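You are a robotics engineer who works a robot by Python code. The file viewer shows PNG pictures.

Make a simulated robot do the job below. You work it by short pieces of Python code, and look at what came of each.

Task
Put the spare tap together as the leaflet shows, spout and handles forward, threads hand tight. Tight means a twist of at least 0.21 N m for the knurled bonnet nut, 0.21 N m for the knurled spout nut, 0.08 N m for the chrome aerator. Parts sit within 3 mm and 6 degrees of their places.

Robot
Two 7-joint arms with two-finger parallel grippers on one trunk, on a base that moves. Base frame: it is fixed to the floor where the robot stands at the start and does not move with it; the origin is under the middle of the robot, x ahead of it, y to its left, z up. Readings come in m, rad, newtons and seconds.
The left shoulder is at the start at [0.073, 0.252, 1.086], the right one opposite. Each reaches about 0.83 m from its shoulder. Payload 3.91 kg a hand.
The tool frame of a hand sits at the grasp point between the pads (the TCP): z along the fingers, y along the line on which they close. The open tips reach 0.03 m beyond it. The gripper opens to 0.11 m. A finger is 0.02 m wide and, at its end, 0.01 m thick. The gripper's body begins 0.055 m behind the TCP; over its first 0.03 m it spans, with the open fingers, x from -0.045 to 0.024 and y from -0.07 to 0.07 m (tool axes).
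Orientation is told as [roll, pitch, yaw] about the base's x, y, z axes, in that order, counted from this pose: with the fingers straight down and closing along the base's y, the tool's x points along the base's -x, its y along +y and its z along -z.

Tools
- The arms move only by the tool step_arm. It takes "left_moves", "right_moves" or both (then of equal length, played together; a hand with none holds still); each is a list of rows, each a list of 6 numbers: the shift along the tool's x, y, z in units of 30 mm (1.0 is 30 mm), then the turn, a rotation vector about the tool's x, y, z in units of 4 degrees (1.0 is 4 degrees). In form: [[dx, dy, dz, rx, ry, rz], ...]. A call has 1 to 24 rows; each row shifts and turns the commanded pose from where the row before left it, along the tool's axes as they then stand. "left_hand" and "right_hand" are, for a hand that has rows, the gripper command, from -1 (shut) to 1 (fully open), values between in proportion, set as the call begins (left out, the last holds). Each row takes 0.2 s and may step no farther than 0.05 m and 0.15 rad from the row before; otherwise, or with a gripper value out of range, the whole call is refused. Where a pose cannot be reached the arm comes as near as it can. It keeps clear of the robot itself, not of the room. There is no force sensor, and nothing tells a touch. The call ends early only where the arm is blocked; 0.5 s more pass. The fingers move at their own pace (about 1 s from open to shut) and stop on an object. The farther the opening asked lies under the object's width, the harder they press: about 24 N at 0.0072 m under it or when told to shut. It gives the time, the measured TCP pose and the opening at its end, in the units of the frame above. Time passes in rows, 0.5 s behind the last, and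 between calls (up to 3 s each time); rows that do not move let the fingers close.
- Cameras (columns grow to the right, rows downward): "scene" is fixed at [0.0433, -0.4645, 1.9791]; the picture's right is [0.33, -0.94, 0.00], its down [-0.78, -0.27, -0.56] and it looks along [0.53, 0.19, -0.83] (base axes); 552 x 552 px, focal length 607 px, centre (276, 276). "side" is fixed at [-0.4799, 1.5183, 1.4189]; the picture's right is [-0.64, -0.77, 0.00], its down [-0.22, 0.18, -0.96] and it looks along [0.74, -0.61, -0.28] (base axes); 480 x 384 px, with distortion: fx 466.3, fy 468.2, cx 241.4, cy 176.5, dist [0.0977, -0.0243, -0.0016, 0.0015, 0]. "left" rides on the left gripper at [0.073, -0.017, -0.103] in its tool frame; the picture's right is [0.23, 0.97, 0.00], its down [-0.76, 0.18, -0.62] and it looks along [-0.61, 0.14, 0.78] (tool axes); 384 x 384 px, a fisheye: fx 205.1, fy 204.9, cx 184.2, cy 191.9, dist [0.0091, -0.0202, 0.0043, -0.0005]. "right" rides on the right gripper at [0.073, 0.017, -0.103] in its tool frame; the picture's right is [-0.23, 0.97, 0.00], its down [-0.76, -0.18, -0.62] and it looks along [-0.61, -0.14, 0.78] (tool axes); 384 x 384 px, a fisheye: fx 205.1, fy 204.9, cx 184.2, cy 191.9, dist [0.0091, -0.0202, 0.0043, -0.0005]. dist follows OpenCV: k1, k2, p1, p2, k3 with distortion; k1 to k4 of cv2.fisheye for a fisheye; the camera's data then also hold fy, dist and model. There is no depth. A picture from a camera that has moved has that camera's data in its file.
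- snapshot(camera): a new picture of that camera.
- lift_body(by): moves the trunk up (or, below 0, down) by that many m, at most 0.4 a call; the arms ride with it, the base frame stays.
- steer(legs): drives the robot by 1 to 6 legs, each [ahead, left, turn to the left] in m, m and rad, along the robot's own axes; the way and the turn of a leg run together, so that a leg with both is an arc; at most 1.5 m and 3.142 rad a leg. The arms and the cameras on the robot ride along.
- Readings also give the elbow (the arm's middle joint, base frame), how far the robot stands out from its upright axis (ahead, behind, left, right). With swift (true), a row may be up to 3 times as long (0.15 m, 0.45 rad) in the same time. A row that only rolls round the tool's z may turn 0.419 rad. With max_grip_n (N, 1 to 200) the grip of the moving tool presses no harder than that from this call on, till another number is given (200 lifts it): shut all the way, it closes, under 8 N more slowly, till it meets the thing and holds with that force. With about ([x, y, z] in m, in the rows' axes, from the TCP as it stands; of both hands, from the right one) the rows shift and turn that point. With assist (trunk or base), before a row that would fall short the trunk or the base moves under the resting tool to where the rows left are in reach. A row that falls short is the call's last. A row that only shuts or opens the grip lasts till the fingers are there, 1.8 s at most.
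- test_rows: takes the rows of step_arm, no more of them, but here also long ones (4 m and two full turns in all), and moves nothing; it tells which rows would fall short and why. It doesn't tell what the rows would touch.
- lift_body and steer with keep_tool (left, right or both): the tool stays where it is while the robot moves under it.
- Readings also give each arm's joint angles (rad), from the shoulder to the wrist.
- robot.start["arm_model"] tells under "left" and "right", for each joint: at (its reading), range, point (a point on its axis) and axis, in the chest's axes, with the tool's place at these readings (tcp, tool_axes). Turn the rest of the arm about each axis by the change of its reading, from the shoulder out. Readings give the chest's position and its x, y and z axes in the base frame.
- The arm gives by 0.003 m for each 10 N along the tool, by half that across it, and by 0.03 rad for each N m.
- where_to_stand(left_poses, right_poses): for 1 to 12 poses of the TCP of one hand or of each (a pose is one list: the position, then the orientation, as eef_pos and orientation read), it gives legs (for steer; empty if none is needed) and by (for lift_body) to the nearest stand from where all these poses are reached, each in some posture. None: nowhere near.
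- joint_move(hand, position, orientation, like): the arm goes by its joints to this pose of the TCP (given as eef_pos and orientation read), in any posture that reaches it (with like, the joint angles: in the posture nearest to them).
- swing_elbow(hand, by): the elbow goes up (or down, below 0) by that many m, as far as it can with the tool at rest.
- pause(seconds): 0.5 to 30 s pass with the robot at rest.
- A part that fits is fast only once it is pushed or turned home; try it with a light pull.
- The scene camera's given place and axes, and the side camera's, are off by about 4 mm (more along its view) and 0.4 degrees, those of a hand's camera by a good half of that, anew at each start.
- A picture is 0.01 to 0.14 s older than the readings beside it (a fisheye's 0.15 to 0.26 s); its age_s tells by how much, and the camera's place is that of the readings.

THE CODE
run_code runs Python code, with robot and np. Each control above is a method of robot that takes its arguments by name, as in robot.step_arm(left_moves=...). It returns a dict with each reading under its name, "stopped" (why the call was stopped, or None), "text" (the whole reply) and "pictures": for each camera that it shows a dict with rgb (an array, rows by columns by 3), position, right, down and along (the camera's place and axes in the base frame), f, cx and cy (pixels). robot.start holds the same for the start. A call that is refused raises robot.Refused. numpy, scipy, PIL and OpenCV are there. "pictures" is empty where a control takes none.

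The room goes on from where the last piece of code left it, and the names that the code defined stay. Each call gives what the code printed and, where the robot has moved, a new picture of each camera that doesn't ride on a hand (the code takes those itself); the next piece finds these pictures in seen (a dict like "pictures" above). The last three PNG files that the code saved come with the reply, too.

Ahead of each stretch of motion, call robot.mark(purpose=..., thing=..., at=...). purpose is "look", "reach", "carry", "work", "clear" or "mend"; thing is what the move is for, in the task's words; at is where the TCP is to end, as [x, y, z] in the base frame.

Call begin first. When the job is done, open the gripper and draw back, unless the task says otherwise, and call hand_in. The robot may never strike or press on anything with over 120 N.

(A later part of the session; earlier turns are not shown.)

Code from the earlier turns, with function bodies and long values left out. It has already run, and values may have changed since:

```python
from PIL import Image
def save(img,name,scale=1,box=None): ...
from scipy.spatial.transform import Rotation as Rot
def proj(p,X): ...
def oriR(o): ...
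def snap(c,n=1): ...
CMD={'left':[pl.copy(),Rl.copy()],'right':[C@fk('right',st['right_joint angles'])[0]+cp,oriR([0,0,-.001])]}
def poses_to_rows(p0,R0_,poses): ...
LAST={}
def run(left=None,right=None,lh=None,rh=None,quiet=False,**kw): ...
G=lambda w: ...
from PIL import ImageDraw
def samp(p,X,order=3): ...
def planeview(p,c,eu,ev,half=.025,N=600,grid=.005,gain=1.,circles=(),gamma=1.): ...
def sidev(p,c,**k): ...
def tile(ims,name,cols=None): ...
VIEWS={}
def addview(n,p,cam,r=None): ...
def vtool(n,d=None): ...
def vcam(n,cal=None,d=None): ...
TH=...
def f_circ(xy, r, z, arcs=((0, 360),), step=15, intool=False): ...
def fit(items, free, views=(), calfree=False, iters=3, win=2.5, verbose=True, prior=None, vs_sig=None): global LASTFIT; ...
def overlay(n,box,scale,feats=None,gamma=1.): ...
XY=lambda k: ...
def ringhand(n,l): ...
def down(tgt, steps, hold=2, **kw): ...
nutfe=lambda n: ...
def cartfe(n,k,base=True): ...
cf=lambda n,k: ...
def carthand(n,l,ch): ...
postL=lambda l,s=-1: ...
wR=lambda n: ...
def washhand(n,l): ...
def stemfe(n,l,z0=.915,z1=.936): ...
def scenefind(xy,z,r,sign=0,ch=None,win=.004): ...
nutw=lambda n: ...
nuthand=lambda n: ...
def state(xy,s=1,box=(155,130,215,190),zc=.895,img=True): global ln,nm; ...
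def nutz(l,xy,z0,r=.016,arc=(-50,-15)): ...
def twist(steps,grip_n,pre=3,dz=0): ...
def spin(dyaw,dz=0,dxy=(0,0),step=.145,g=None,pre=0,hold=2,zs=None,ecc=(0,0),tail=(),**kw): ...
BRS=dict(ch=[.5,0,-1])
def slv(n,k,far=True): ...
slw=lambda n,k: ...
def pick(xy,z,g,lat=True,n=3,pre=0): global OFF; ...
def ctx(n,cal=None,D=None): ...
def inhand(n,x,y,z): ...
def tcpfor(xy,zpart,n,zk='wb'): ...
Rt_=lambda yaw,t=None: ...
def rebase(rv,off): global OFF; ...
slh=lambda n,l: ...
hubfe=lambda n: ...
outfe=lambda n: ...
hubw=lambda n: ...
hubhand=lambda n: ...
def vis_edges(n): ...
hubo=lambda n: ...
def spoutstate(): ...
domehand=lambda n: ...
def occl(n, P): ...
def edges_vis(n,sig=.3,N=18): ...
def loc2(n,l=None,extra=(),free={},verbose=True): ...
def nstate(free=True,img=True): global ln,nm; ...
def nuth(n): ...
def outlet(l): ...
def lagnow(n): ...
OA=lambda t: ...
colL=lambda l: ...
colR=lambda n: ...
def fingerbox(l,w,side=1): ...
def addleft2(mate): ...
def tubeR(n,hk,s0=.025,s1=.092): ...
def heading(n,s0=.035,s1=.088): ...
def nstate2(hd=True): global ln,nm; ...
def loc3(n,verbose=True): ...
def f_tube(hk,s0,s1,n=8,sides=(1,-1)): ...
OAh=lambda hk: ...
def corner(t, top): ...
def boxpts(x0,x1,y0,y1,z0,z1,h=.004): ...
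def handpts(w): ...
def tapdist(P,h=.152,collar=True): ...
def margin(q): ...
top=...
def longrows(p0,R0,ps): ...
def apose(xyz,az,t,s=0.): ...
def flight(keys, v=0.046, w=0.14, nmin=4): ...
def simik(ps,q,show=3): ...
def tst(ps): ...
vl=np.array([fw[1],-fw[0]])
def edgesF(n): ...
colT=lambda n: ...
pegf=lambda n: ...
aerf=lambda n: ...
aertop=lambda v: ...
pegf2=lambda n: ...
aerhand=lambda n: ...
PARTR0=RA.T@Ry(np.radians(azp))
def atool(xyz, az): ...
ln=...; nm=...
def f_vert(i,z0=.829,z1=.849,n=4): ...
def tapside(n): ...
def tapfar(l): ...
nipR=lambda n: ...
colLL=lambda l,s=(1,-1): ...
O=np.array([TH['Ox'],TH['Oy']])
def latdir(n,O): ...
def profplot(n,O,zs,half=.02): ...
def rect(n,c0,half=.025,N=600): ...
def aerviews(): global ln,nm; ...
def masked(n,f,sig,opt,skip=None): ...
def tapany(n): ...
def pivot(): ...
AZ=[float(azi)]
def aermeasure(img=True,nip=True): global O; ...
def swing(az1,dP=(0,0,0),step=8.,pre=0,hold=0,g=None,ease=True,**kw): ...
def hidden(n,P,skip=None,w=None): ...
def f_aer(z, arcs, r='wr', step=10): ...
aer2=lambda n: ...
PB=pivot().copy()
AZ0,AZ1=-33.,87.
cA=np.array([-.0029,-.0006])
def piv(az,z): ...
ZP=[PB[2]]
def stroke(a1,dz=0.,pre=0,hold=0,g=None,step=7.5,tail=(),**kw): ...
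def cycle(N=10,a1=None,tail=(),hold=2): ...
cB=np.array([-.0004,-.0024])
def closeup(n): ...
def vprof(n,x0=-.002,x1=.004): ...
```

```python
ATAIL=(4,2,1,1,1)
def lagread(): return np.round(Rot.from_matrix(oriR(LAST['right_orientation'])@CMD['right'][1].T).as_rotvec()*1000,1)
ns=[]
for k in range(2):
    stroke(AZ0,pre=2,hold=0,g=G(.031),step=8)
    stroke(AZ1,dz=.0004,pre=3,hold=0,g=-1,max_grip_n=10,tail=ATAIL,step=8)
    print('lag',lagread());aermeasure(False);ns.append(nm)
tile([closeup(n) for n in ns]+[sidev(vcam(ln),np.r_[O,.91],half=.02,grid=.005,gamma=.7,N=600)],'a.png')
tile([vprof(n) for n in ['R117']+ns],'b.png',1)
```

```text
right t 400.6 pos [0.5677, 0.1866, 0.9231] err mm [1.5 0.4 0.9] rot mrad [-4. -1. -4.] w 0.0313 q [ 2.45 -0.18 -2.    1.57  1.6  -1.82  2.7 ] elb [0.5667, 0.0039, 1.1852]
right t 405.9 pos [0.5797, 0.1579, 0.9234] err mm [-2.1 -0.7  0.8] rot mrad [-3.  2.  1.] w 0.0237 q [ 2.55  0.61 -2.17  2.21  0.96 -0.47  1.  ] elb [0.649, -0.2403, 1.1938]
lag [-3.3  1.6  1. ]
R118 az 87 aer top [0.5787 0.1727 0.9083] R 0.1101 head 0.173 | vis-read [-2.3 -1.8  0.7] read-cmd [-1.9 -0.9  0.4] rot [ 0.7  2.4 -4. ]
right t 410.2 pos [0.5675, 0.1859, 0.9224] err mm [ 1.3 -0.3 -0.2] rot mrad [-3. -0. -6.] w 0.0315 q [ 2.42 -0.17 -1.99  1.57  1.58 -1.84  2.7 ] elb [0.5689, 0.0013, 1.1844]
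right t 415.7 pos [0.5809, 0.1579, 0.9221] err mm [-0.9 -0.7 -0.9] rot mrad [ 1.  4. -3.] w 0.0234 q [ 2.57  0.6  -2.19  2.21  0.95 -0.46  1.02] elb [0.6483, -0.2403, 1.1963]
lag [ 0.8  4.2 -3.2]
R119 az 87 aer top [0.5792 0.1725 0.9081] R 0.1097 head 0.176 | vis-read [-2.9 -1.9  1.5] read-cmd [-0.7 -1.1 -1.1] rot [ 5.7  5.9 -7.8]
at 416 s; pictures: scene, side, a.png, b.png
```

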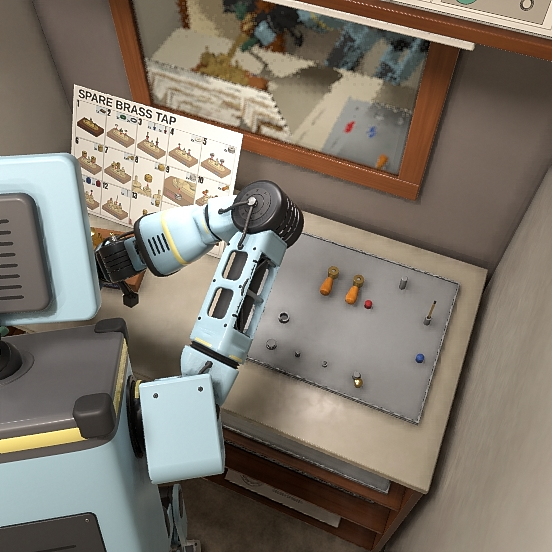

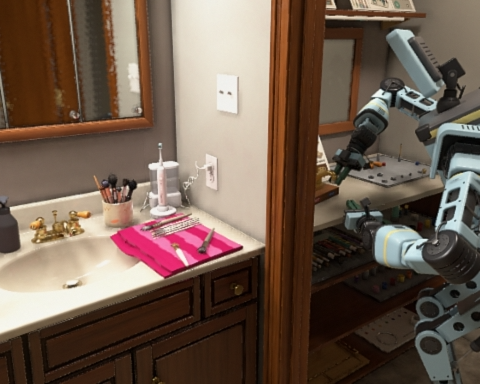

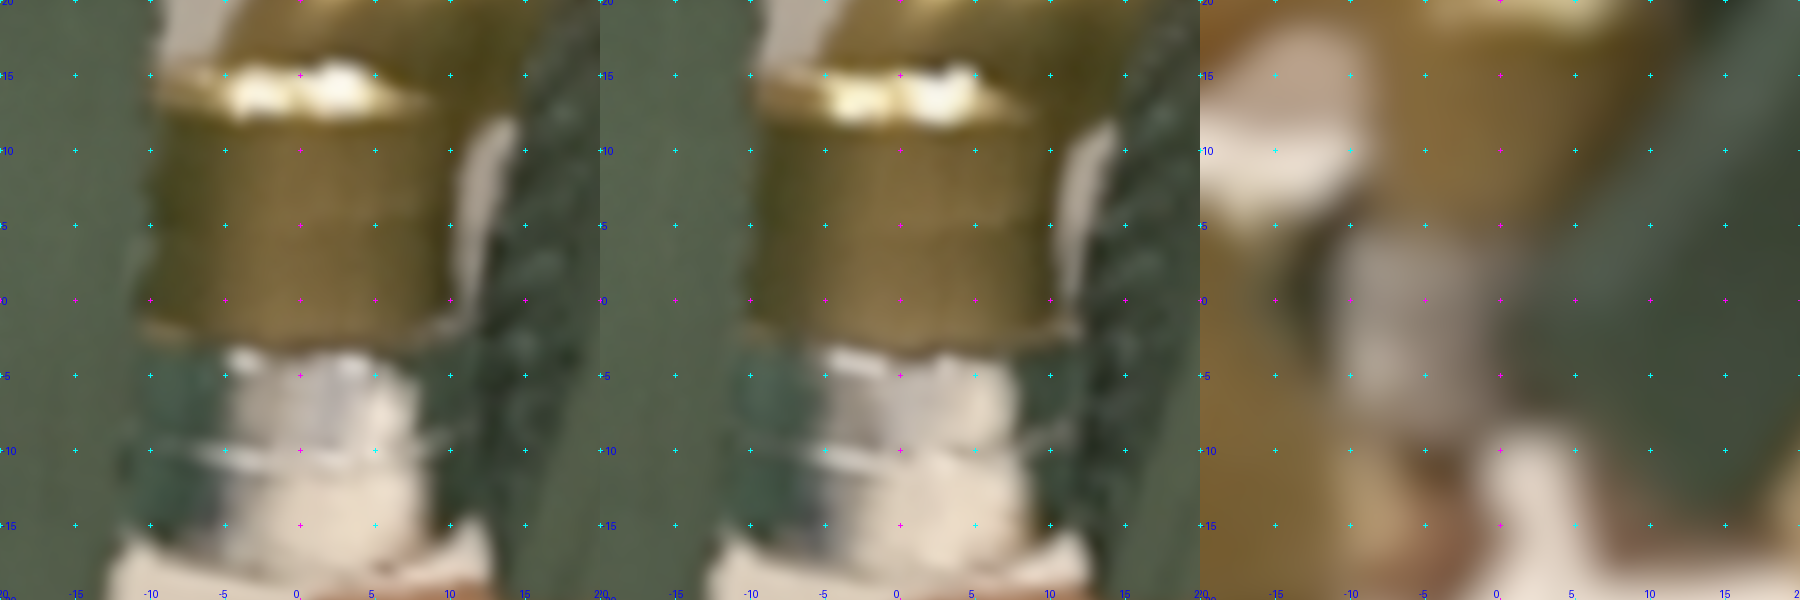

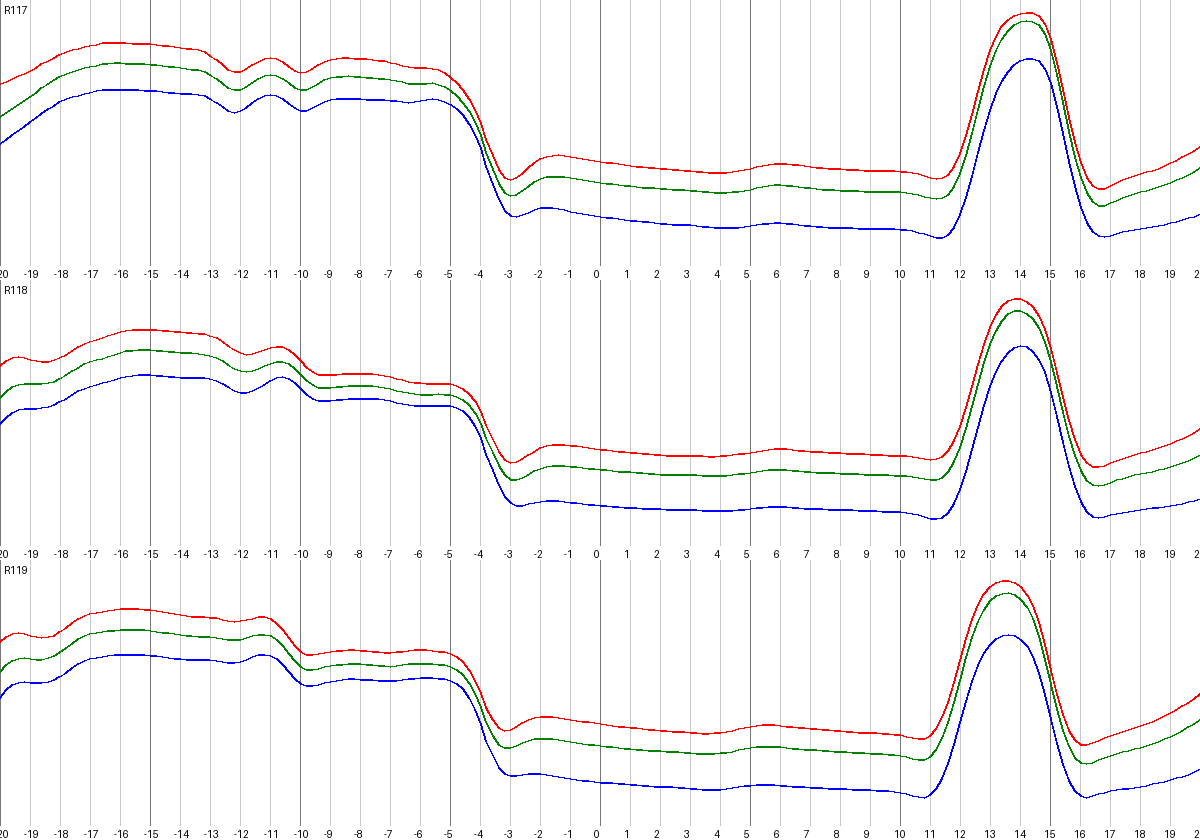

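```python
stroke(AZ0,pre=2,hold=0,g=G(.031),step=8)
stroke(AZ1,dz=.0001,pre=3,hold=0,g=-1,max_grip_n=18,tail=ATAIL,step=8)
print('lag',lagread());aermeasure(False);ns.append(nm)
tile([closeup(n) for n in ns[-2:]]+[sidev(vcam(ln),np.r_[O,.91],half=.02,grid=.005,gamma=.7,N=600)],'a.png')
tile([vprof(n) for n in ns],'b.png',1)
```

```text
right t 420.2 pos [0.5671, 0.1842, 0.9234] err mm [ 0.9 -2.   0.4] rot mrad [-2. -2. -9.] w 0.0309 q [ 2.44 -0.17 -2.    1.57  1.6  -1.82  2.7 ] elb [0.5651, 0.001, 1.1834]
right t 425.5 pos [0.5796, 0.1581, 0.9244] err mm [-2.2 -0.5  1.3] rot mrad [  2.   3. -10.] w 0.0233 q [ 2.57  0.6  -2.2   2.22  0.92 -0.46  1.04] elb [0.6476, -0.2398, 1.2006]
lag [ 1.8  2.7 -9.6]
R120 az 87 aer top [0.5784 0.1722 0.9093] R 0.1104 head 0.177 | vis-read [-2.8 -2.6  0.9] read-cmd [-1.7 -0.6  0.6] rot [  6.5   4.7 -14.4]
at 426 s; pictures: scene, side, a.png, b.png
```

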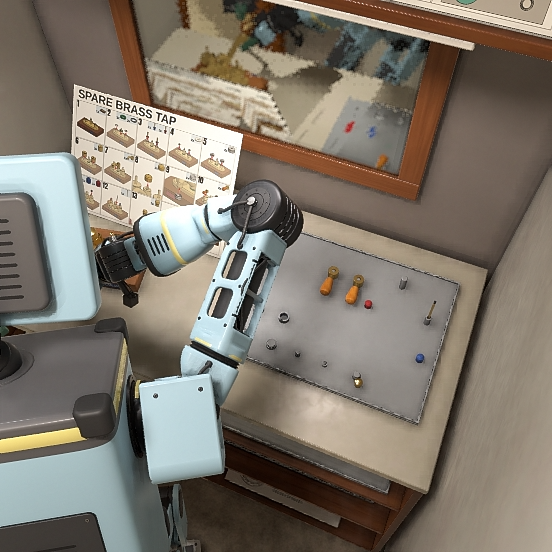

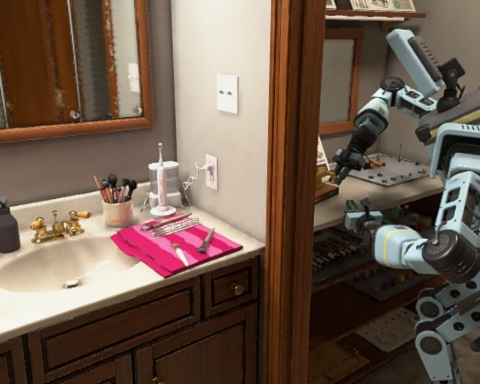

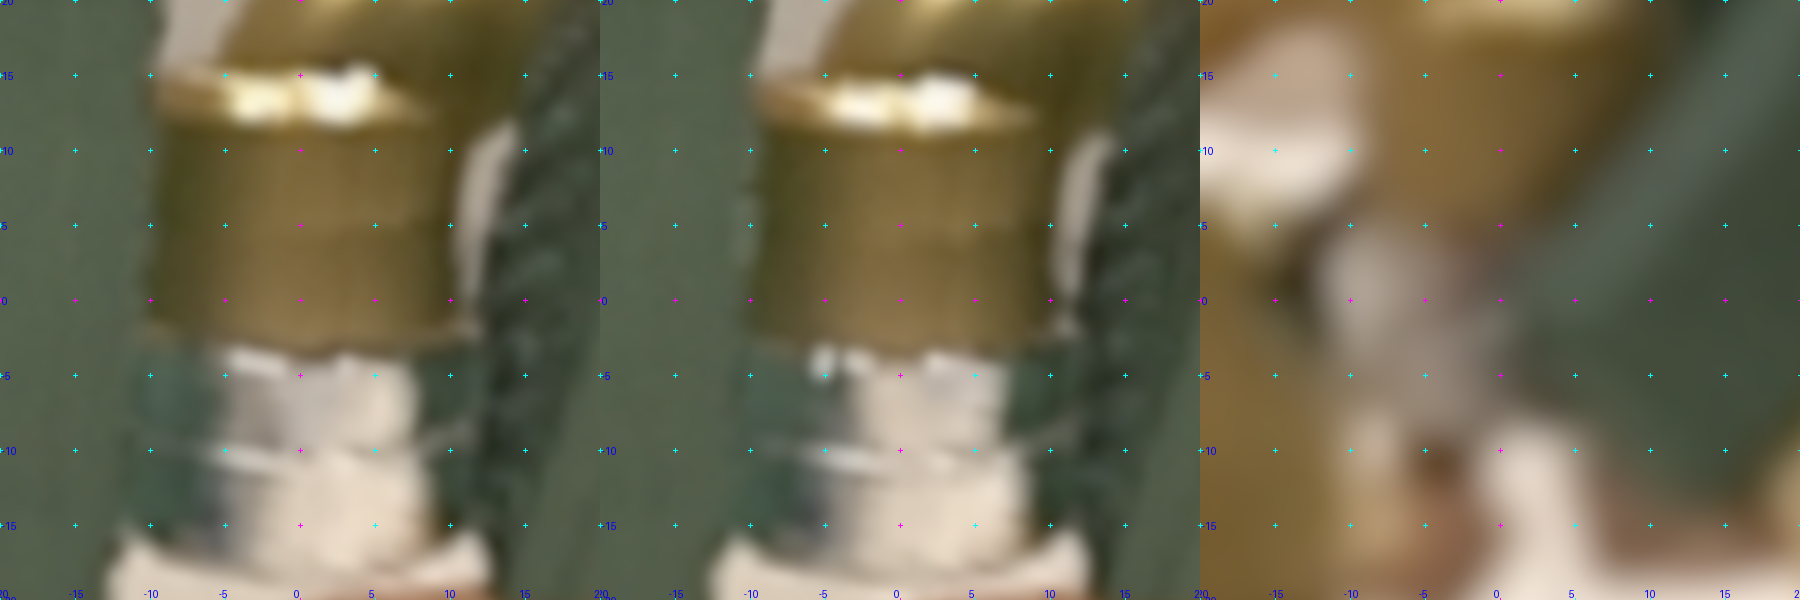

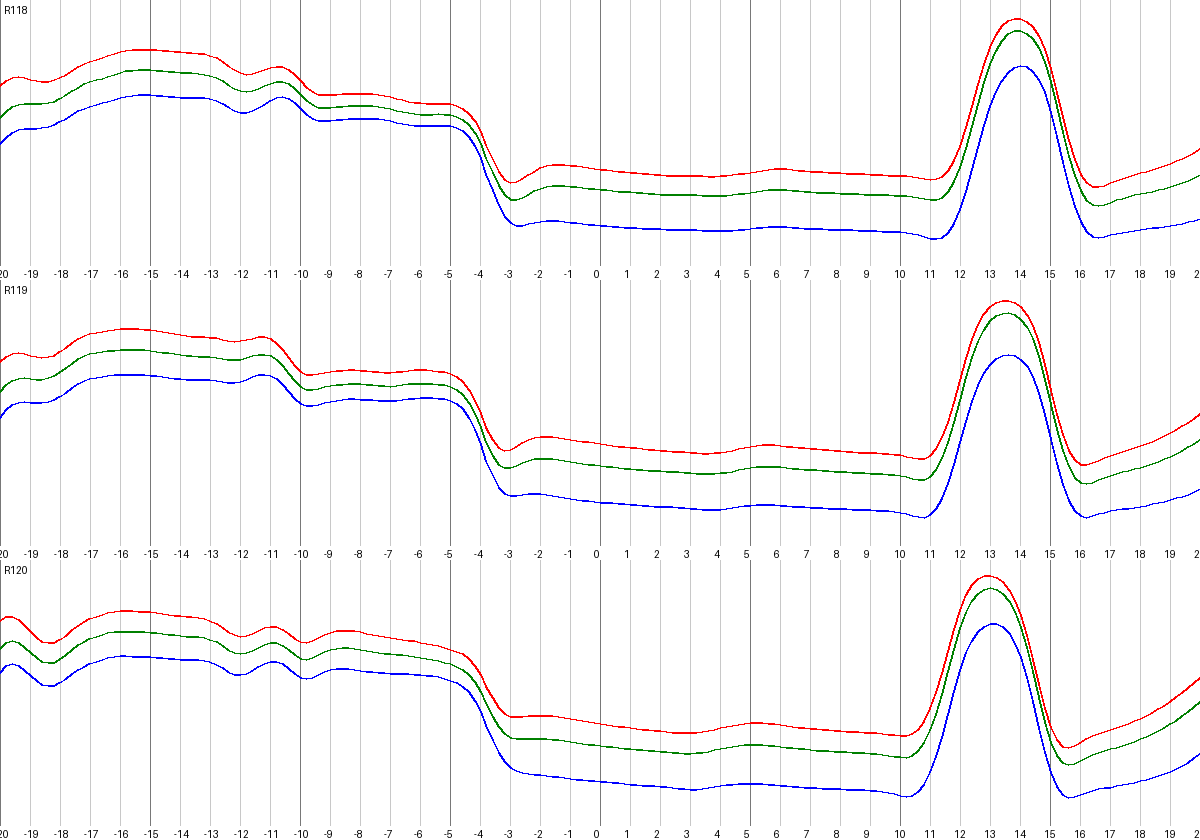

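```python
stroke(32.,pre=2,hold=0,g=G(.031),step=8);print('lag free',lagread())
stroke(AZ1,dz=0,pre=3,hold=0,g=-1,max_grip_n=20,tail=ATAIL,step=8)
print('lag',lagread());aermeasure(False);ns.append(nm)
tile([closeup(n) for n in ns[-2:]]+[sidev(vcam(ln),np.r_[O,.91],half=.02,grid=.005,gamma=.7,N=600)],'a.png')
tile([vprof(n) for n in ns[-2:]],'b.png',1)
```

```text
right t 428.4 pos [0.5675, 0.1657, 0.922] err mm [ 0.1 -1.6 -1.1] rot mrad [ -0.  -3. -11.] w 0.0313 q [ 2.36  0.26 -1.91  2.22  0.86 -1.5   2.02] elb [0.6439, -0.12, 1.1658]
lag free [ -0.4  -3.3 -10.6]
right t 432.4 pos [0.5819, 0.1583, 0.9233] err mm [ 0.1 -0.3  0.2] rot mrad [ -1.   4. -12.] w 0.0235 q [ 2.52  0.61 -2.16  2.2   0.94 -0.49  1.  ] elb [0.6506, -0.2419, 1.1958]
lag [ -1.2   3.6 -11.9]
R121 az 87 aer top [0.5804 0.173  0.9086] R 0.1084 head 0.173 | vis-read [-2.4 -2.2  1.2] read-cmd [-0.1 -0.2 -0.3] rot [  2.8   5.6 -16. ]
at 432 s; pictures: scene, side, a.png, b.png
```

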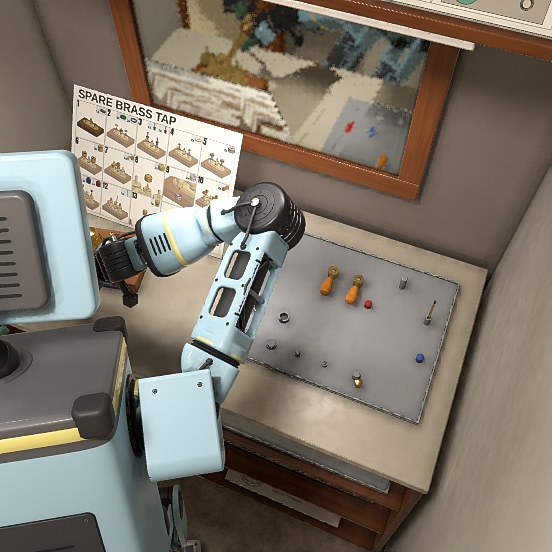

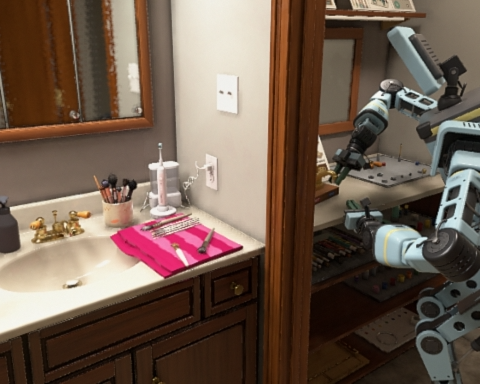

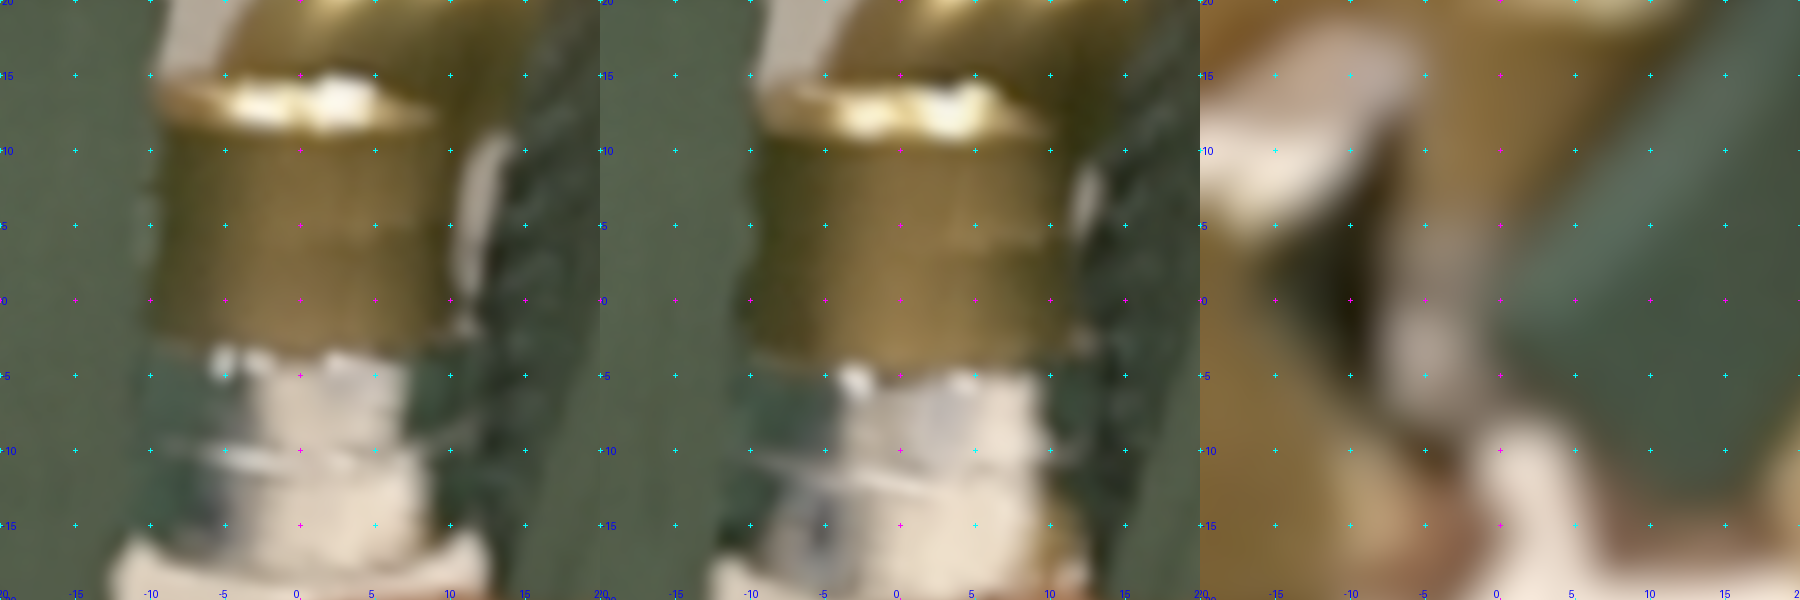

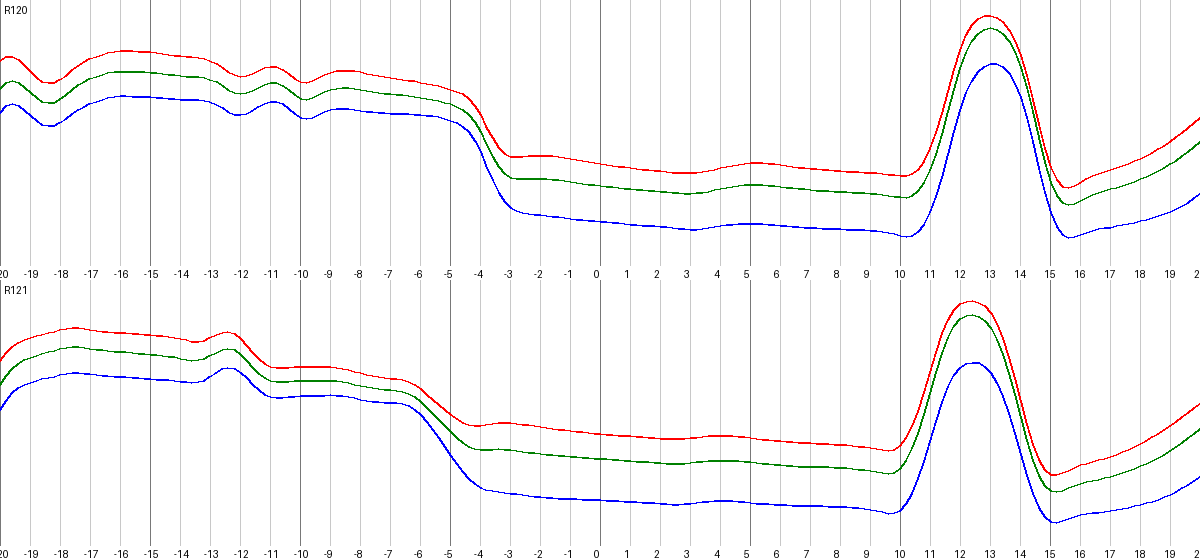

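```python
def headL(l):
    # heading from the tube's outline, camera re-seated on the hot sleeve and block
    VIEWS[l]['d']=VIEWS['L104']['d'].copy();VIEWS[l]['tp'],VIEWS[l]['tR']=VIEWS['L104']['tp'],VIEWS['L104']['tR'];VIEWS[l]['loose']=[.001]*3+[.003]*3
    fit(tapfar(l),{},[l],verbose=False);out=[]
    TH['ahh']=.0197
    for h0 in (.15,):
        TH['hh']=h0
        for w in (4,2.5): fit([(l,f_tube('hh',.035,.08,8,sides=(1,)),.3,{}),(l,f_tube('hh',.062,.088,6,sides=(-1,)),.3,{})],dict(hh=.05),[],verbose=False,win=w)
    return round(TH['hh'],4)
for l in ('L99','L100','L104','L105','L116','L117','L119','L120',ln): print(l,headL(l),np.round(VIEWS[l]['d']*1000,1))
tile([overlay(l,(130,60,220,130),8,[f_tube('hh',.035,.08,8,sides=(1,)),f_tube('hh',.062,.088,6,sides=(-1,))]) for l in ('L120',ln)],'a.png')
tile([sidev(vcam(l),np.r_[O,.925],half=.025,grid=.005,gamma=.7,N=600) for l in ('L104','L120',ln)],'b.png')
```

```text
L99 0.1812 [-2.   1.9  0.3  2.5  0.6  2.1]
L100 0.1692 [-1.9  1.8  0.4  2.1  0.2  2. ]
L104 0.1517 [-1.8  1.8  0.4  1.7  0.4  2.1]
L105 0.1547 [-1.8  1.8  0.3  1.9  0.5  2.4]
L116 0.1503 [-1.8  1.9  0.4  2.2 -0.2  2.5]
L117 0.1766 [-2.   1.8  0.3  2.   0.4  1.9]
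L119 0.1709 [-1.9  1.8  0.4  2.   0.3  2. ]
L120 0.169 [-1.8  1.8  0.4  2.1  0.3  2. ]
L121 0.2121 [-2.   1.8  0.3  1.9  0.1  2. ]
at 432 s; pictures: a.png, b.png
```

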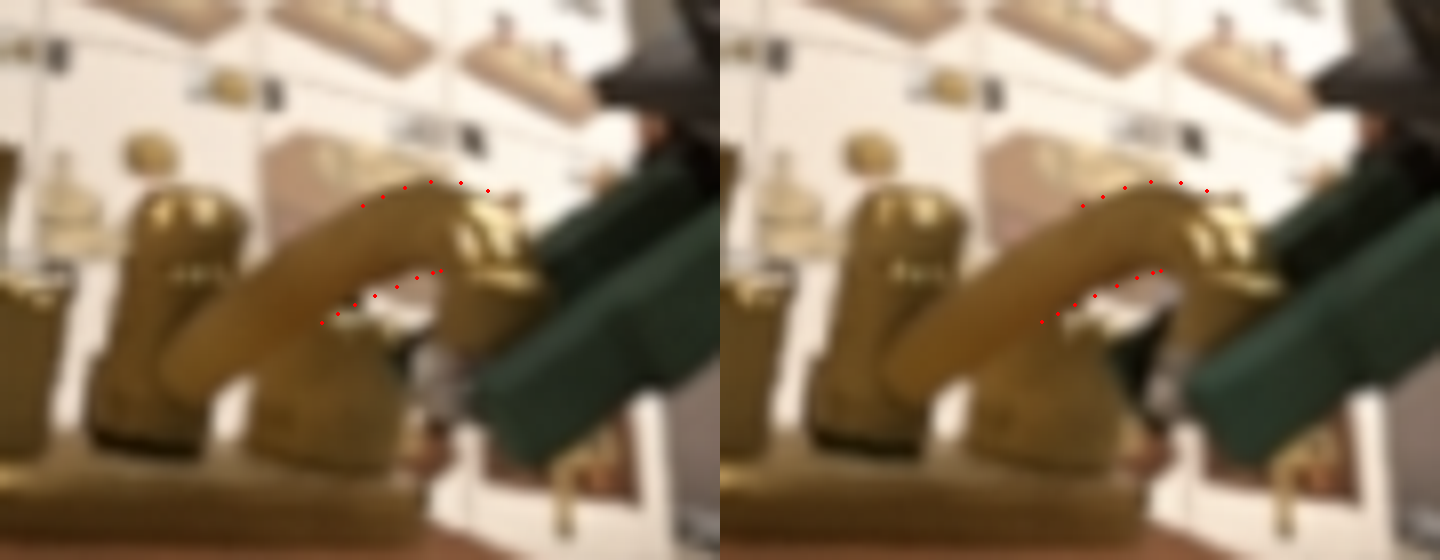

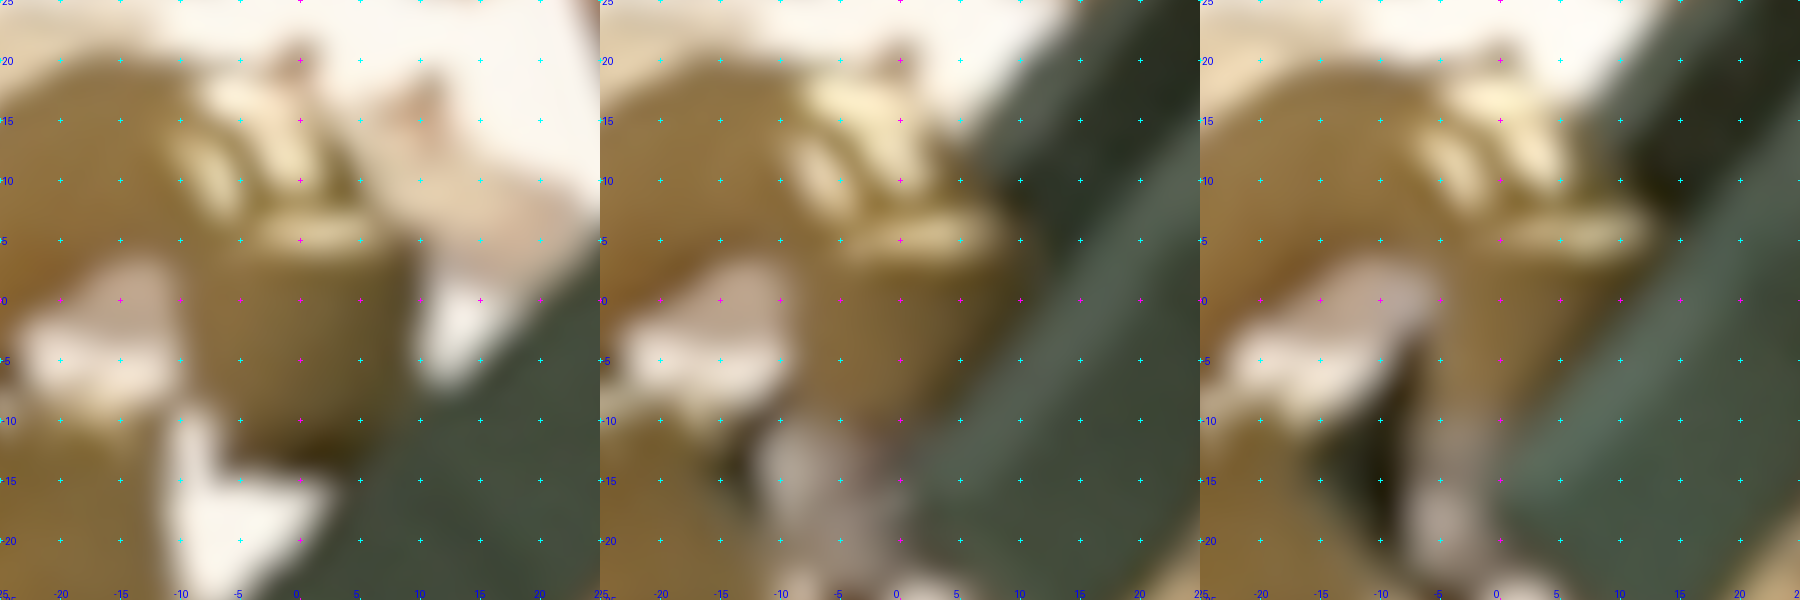

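```python
p0,Rc=CMD['right'];dv=np.r_[vl,0]*.0048
robot.mark(purpose='work',thing='spout',at=[float(v) for v in p0+dv])
run(right=[(p0+dv*k,Rc) for k in (.4,.8,1,1,1)])
aermeasure(False);print(headL(ln))
tile([sidev(vcam(l),np.r_[O,.92],half=.025,grid=.005,gamma=.7,N=600) for l in ('L120',ln)]+[closeup(nm)],'b.png')
```

```text
right t 433.4 pos [0.5808, 0.162, 0.9234] err mm [-0.3 -1.4  0.3] rot mrad [ -1.   4. -12.] w 0.0231 q [ 2.53  0.6  -2.16  2.2   0.93 -0.48  1.02] elb [0.6498, -0.2332, 1.1965]
R122 az 87 aer top [0.5815 0.1792 0.9065] R 0.1064 head 0.118 | vis-read [-0.6  0.3 -1.4] read-cmd [-0.2 -1.2  0.2] rot [ -1.9   3.4 -13.7]
0.1774
at 433 s; pictures: scene, side, b.png
```

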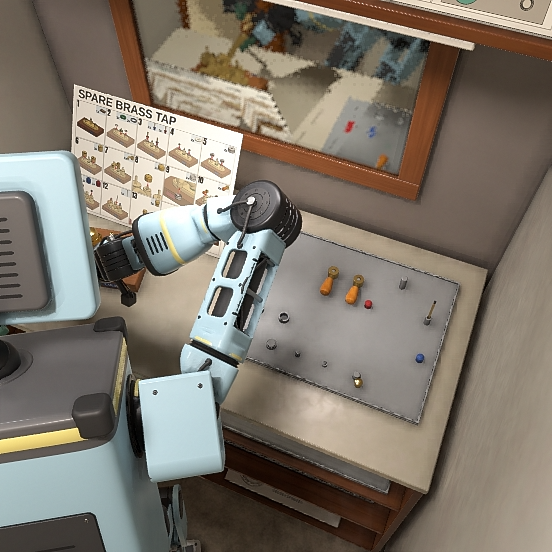

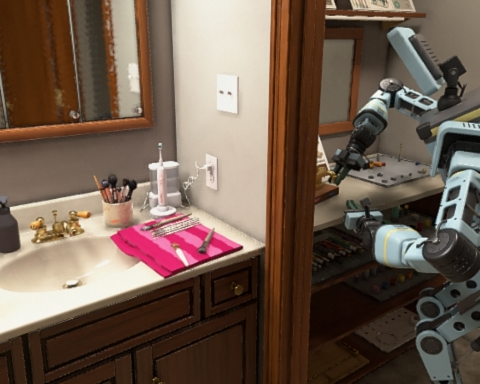

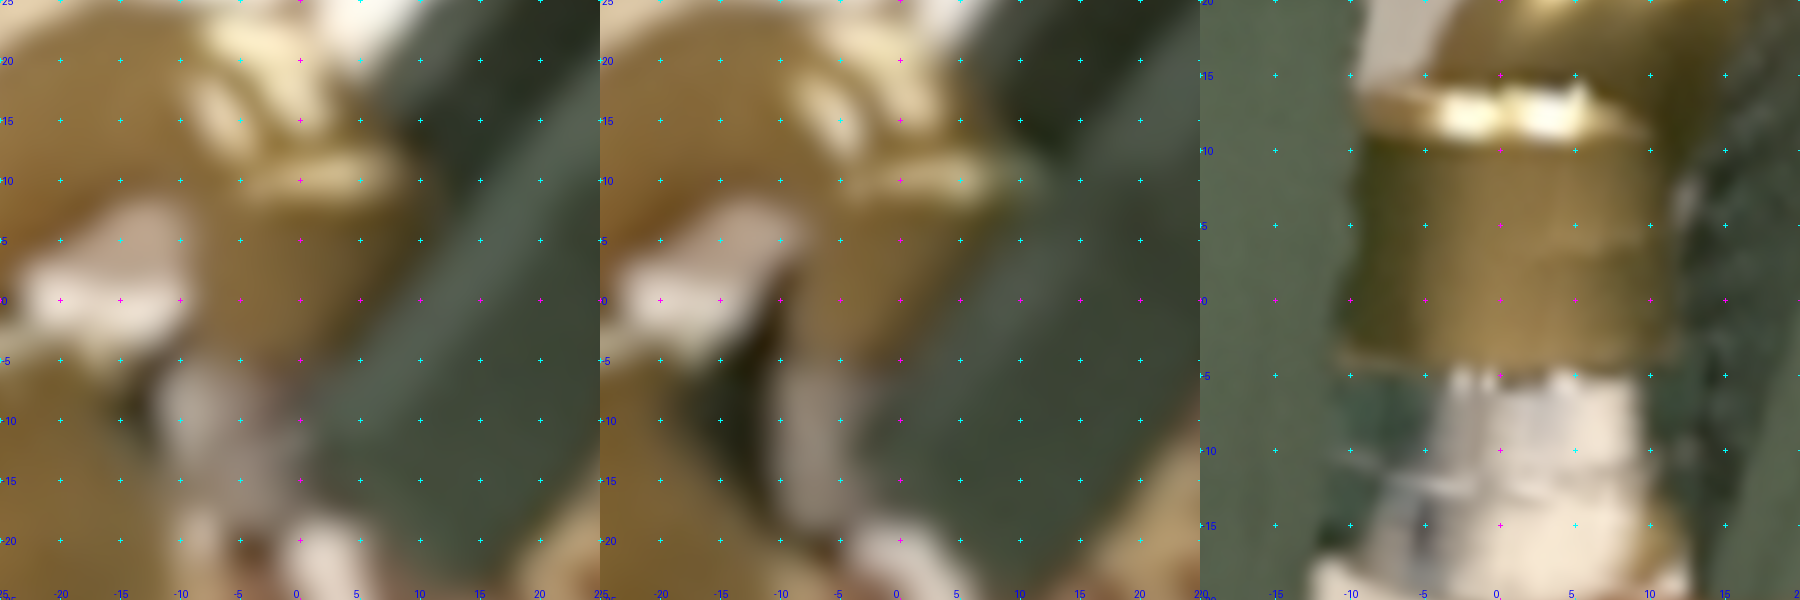

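```python
PARTR=np.eye(3)
TH.update(Jx=.826,Jy=-.330,Kx=.822,Ky=-.389,jr=.011,jz=.8505,ji=.004)
vs=[]
for v in VIEWS:
    if v[0]=='R' and 'tp' in VIEWS[v]:
        c=vcam(v);X=np.array([.81,-.36,.845]);u=proj(c,X[None])[0];d=X-c['position']
        if np.hypot(*(u-[184,192]))<190 and 15<u[1]<200 and np.linalg.norm(d)<.26: vs.append(v);print(v,np.round(u),np.round(d,3))
s=snap('scene',3);addview('s122',s,'scene')
tile([top(vcam(v),[.80,-.365,.8505],half=.07,grid=.01) for v in ['R76','R77','R55','R66','s122','s80']],'a.png',3)
save(VIEWS['R101']['p']['rgb'][::-1,::-1],'b.png',10,(240,180,340,240))
```

```text
R55 [144.  56.] [ 0.007 -0.025 -0.145]
R56 [138.  62.] [ 0.01  -0.023 -0.118]
R66 [ 21. 110.] [ 0.014 -0.165 -0.167]
R76 [312.  78.] [ 0.037  0.105 -0.168]
R77 [340.  88.] [ 0.037  0.104 -0.126]
Traceback (most recent call last):
  File "code176", line 9, in <module>
    tile([top(vcam(v),[.80,-.365,.8505],half=.07,grid=.01) for v in ['R76','R77','R55','R66','s122','s80']],'a.png',3)
          ~~~^^^^^^^^^^^^^^^^^^^^^^^^^^^^^^^^^^^^^^^^^^^^^
TypeError: 'bool' object is not callable
at 433 s; pictures: none, as the robot has not moved
```

```python
def top(p,c,**k): return planeview(p,c,np.array([0,-1.,0]),np.array([1.,0,0]),**k)
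print([k for k in ('tile','save','tri','onz','line','path','go','run','down','leave','fetch','carry','pick','spin','look','fit','proj','ray','samp','snap','val','W','G','Ry','C','cp','S','mount','meas','state') if not callable(globals().get(k))])
tile([top(vcam(v),[.80,-.365,.8505],half=.07,grid=.01) for v in ['R76','R77','R55','R56','s122','s80']],'a.png',3)
save(VIEWS['R101']['p']['rgb'][::-1,::-1],'b.png',10,(240,180,340,240))
```

```text
['C', 'cp']
at 433 s; pictures: a.png, b.png
```

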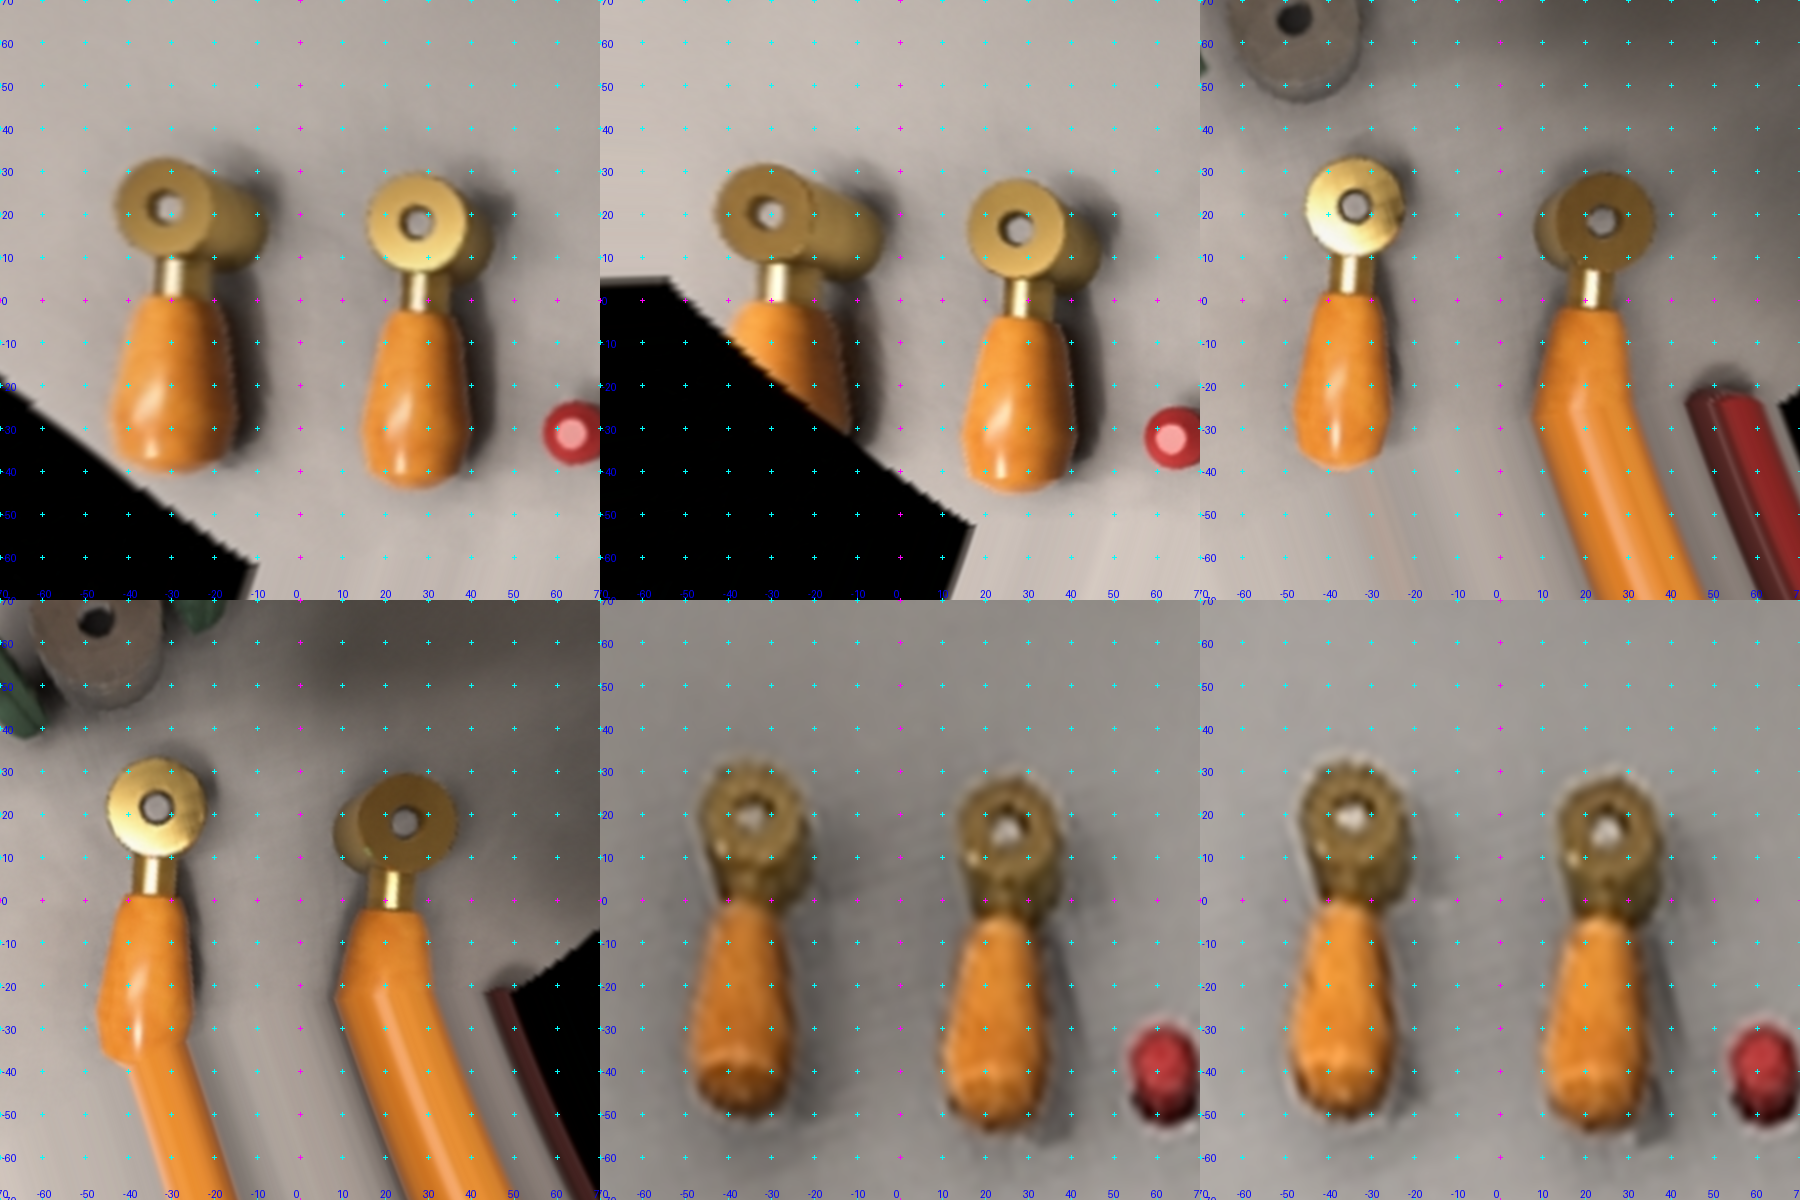

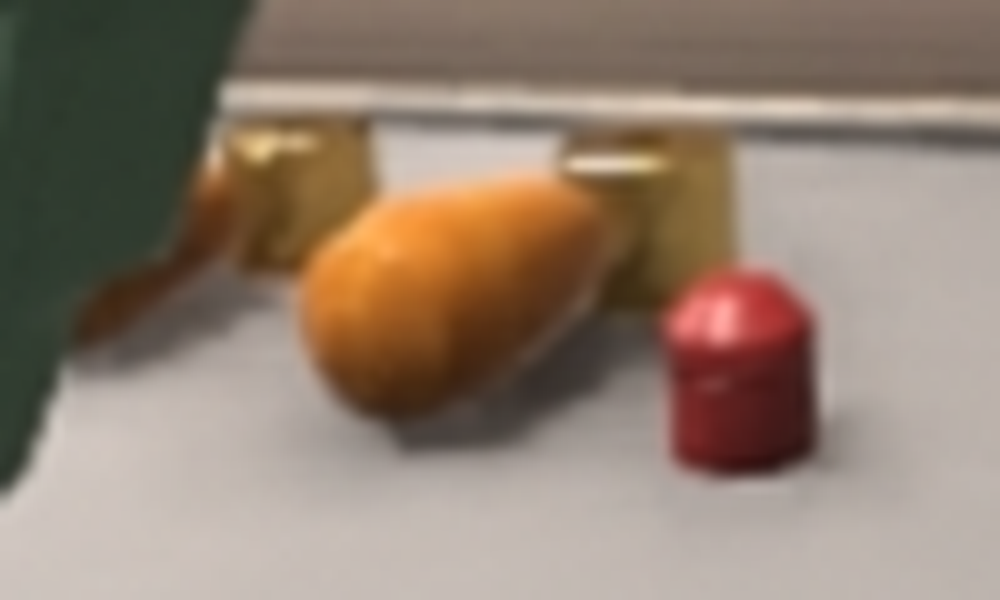

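```python
TH.update(Jx=.8215,Jy=-.3315,Kx=.818,Ky=-.390,jr=.0115,jz=.849,ji=.004,jb=.8275,Jh=-.062,Kh=-.062,gz0=.843,gs=0.,g0=.0075,g1=.0112)
def f_grip(k,d0=.024,d1=.046,n=6):
    # conical part of the orange grip
    def f(t,cam,tool):
        u=-np.array([np.cos(t[k+'h']),np.sin(t[k+'h']),0.]);u[2]=t['gs'];d=np.linspace(d0,d1,n)[:,None];Pc=np.array([t[k+'x'],t[k+'y'],t['gz0']])+d*u
        r=t['g0']+(t['g1']-t['g0'])*(d-.024)/.022;v=cam-Pc;v-=(v@u)[:,None]*u;Lv=np.linalg.norm(v,axis=1)[:,None];v/=Lv;nn=np.cross(u,v);kk=r/Lv
        return np.vstack([Pc+r*(kk*v+s*np.sqrt(1-kk*kk)*nn) for s in (1,-1)]),np.tile(u,(2*n,1))
    return f
ORG={'ch':[1,0,-1]}
def handlef(n,k,grip=True):
    o=[(n,f_circ(XY(k),'jr','jz',[(95,265)]),.2,BRS),(n,f_circ(XY(k),'ji','jz',[(-70,70)],step=20),.3,{})]
    return o+([(n,f_grip(k),.3,ORG)] if grip else [])
its=handlef('R76','J')+handlef('R76','K')+handlef('R77','K')+handlef('R77','J',False)+handlef('R55','J')+handlef('R55','K',False)+handlef('R56','J',False)+handlef('R56','K',False)+handlef('R66','J')+handlef('R66','K')
its+=[(n,f_circ(XY('K'),'jr','jb',[(-20,60)]),.4,BRS) for n in ('R76','R77')]
fr=dict(Jx=.003,Jy=.003,Kx=.003,Ky=.003,jr=.001,jz=.003,ji=.001,Jh=.05,Kh=.05,gz0=.003,gs=.05,g0=.002,g1=.002)
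fit(its,fr,['R76','R77','R55','R56','R66'],win=4,verbose=False);fit(its,fr,['R76','R77','R55','R56','R66'])
tile([overlay('R76',(250,10,360,120),7),overlay('R55',(80,0,190,110),7)],'a.png')
```

```text
R76:12/0.06 R76:8/0.31 R76:10/0.22 R76:12/0.14 R76:8/0.84 R76:11/0.17 R77:12/0.08 R77:8/0.26 R77:12/0.21 R77:8/0.20 R77:8/0.22 R55:12/0.19 R55:8/0.74 R55:12/0.14 R55:12/0.17 R55:8/0.31 R56:12/0.13 R56:8/1.72 R56:12/0.27 R56:8/0.16 R66:12/0.10 R66:8/0.17 R66:12/0.34 R66:7/0.18 R66:8/0.18 R66:7/0.39 R76:6/0.26 R77:6/0.27
{'Jx': '822.1±0.3', 'Jy': '-330.7±0.3', 'Kx': '818.3±0.3', 'Ky': '-390.8±0.3', 'jr': '12.2±0.1', 'jz': '846.1±0.3', 'ji': '3.3±0.1', 'Jh': '-60.7±2.2', 'Kh': '-51.4±2.9', 'gz0': '840.2±0.5', 'gs': '5.5±11.8', 'g0': '8.0±0.1', 'g1': '11.6±0.1'}
R76 [-0.6 -0.6  0.2  0.5  0.3 -0. ]
R77 [ 0.5 -0.7 -0.5 -0.5 -0.1 -0.4]
R55 [-0.4  0.2 -0.2  0.   0.   0.3]
R56 [-0.1  0.7 -0.9  0.1 -0.1 -0.1]
R66 [ 0.6  0.4 -0.2  0.5 -0.2  0.3]
at 433 s; pictures: a.png
```

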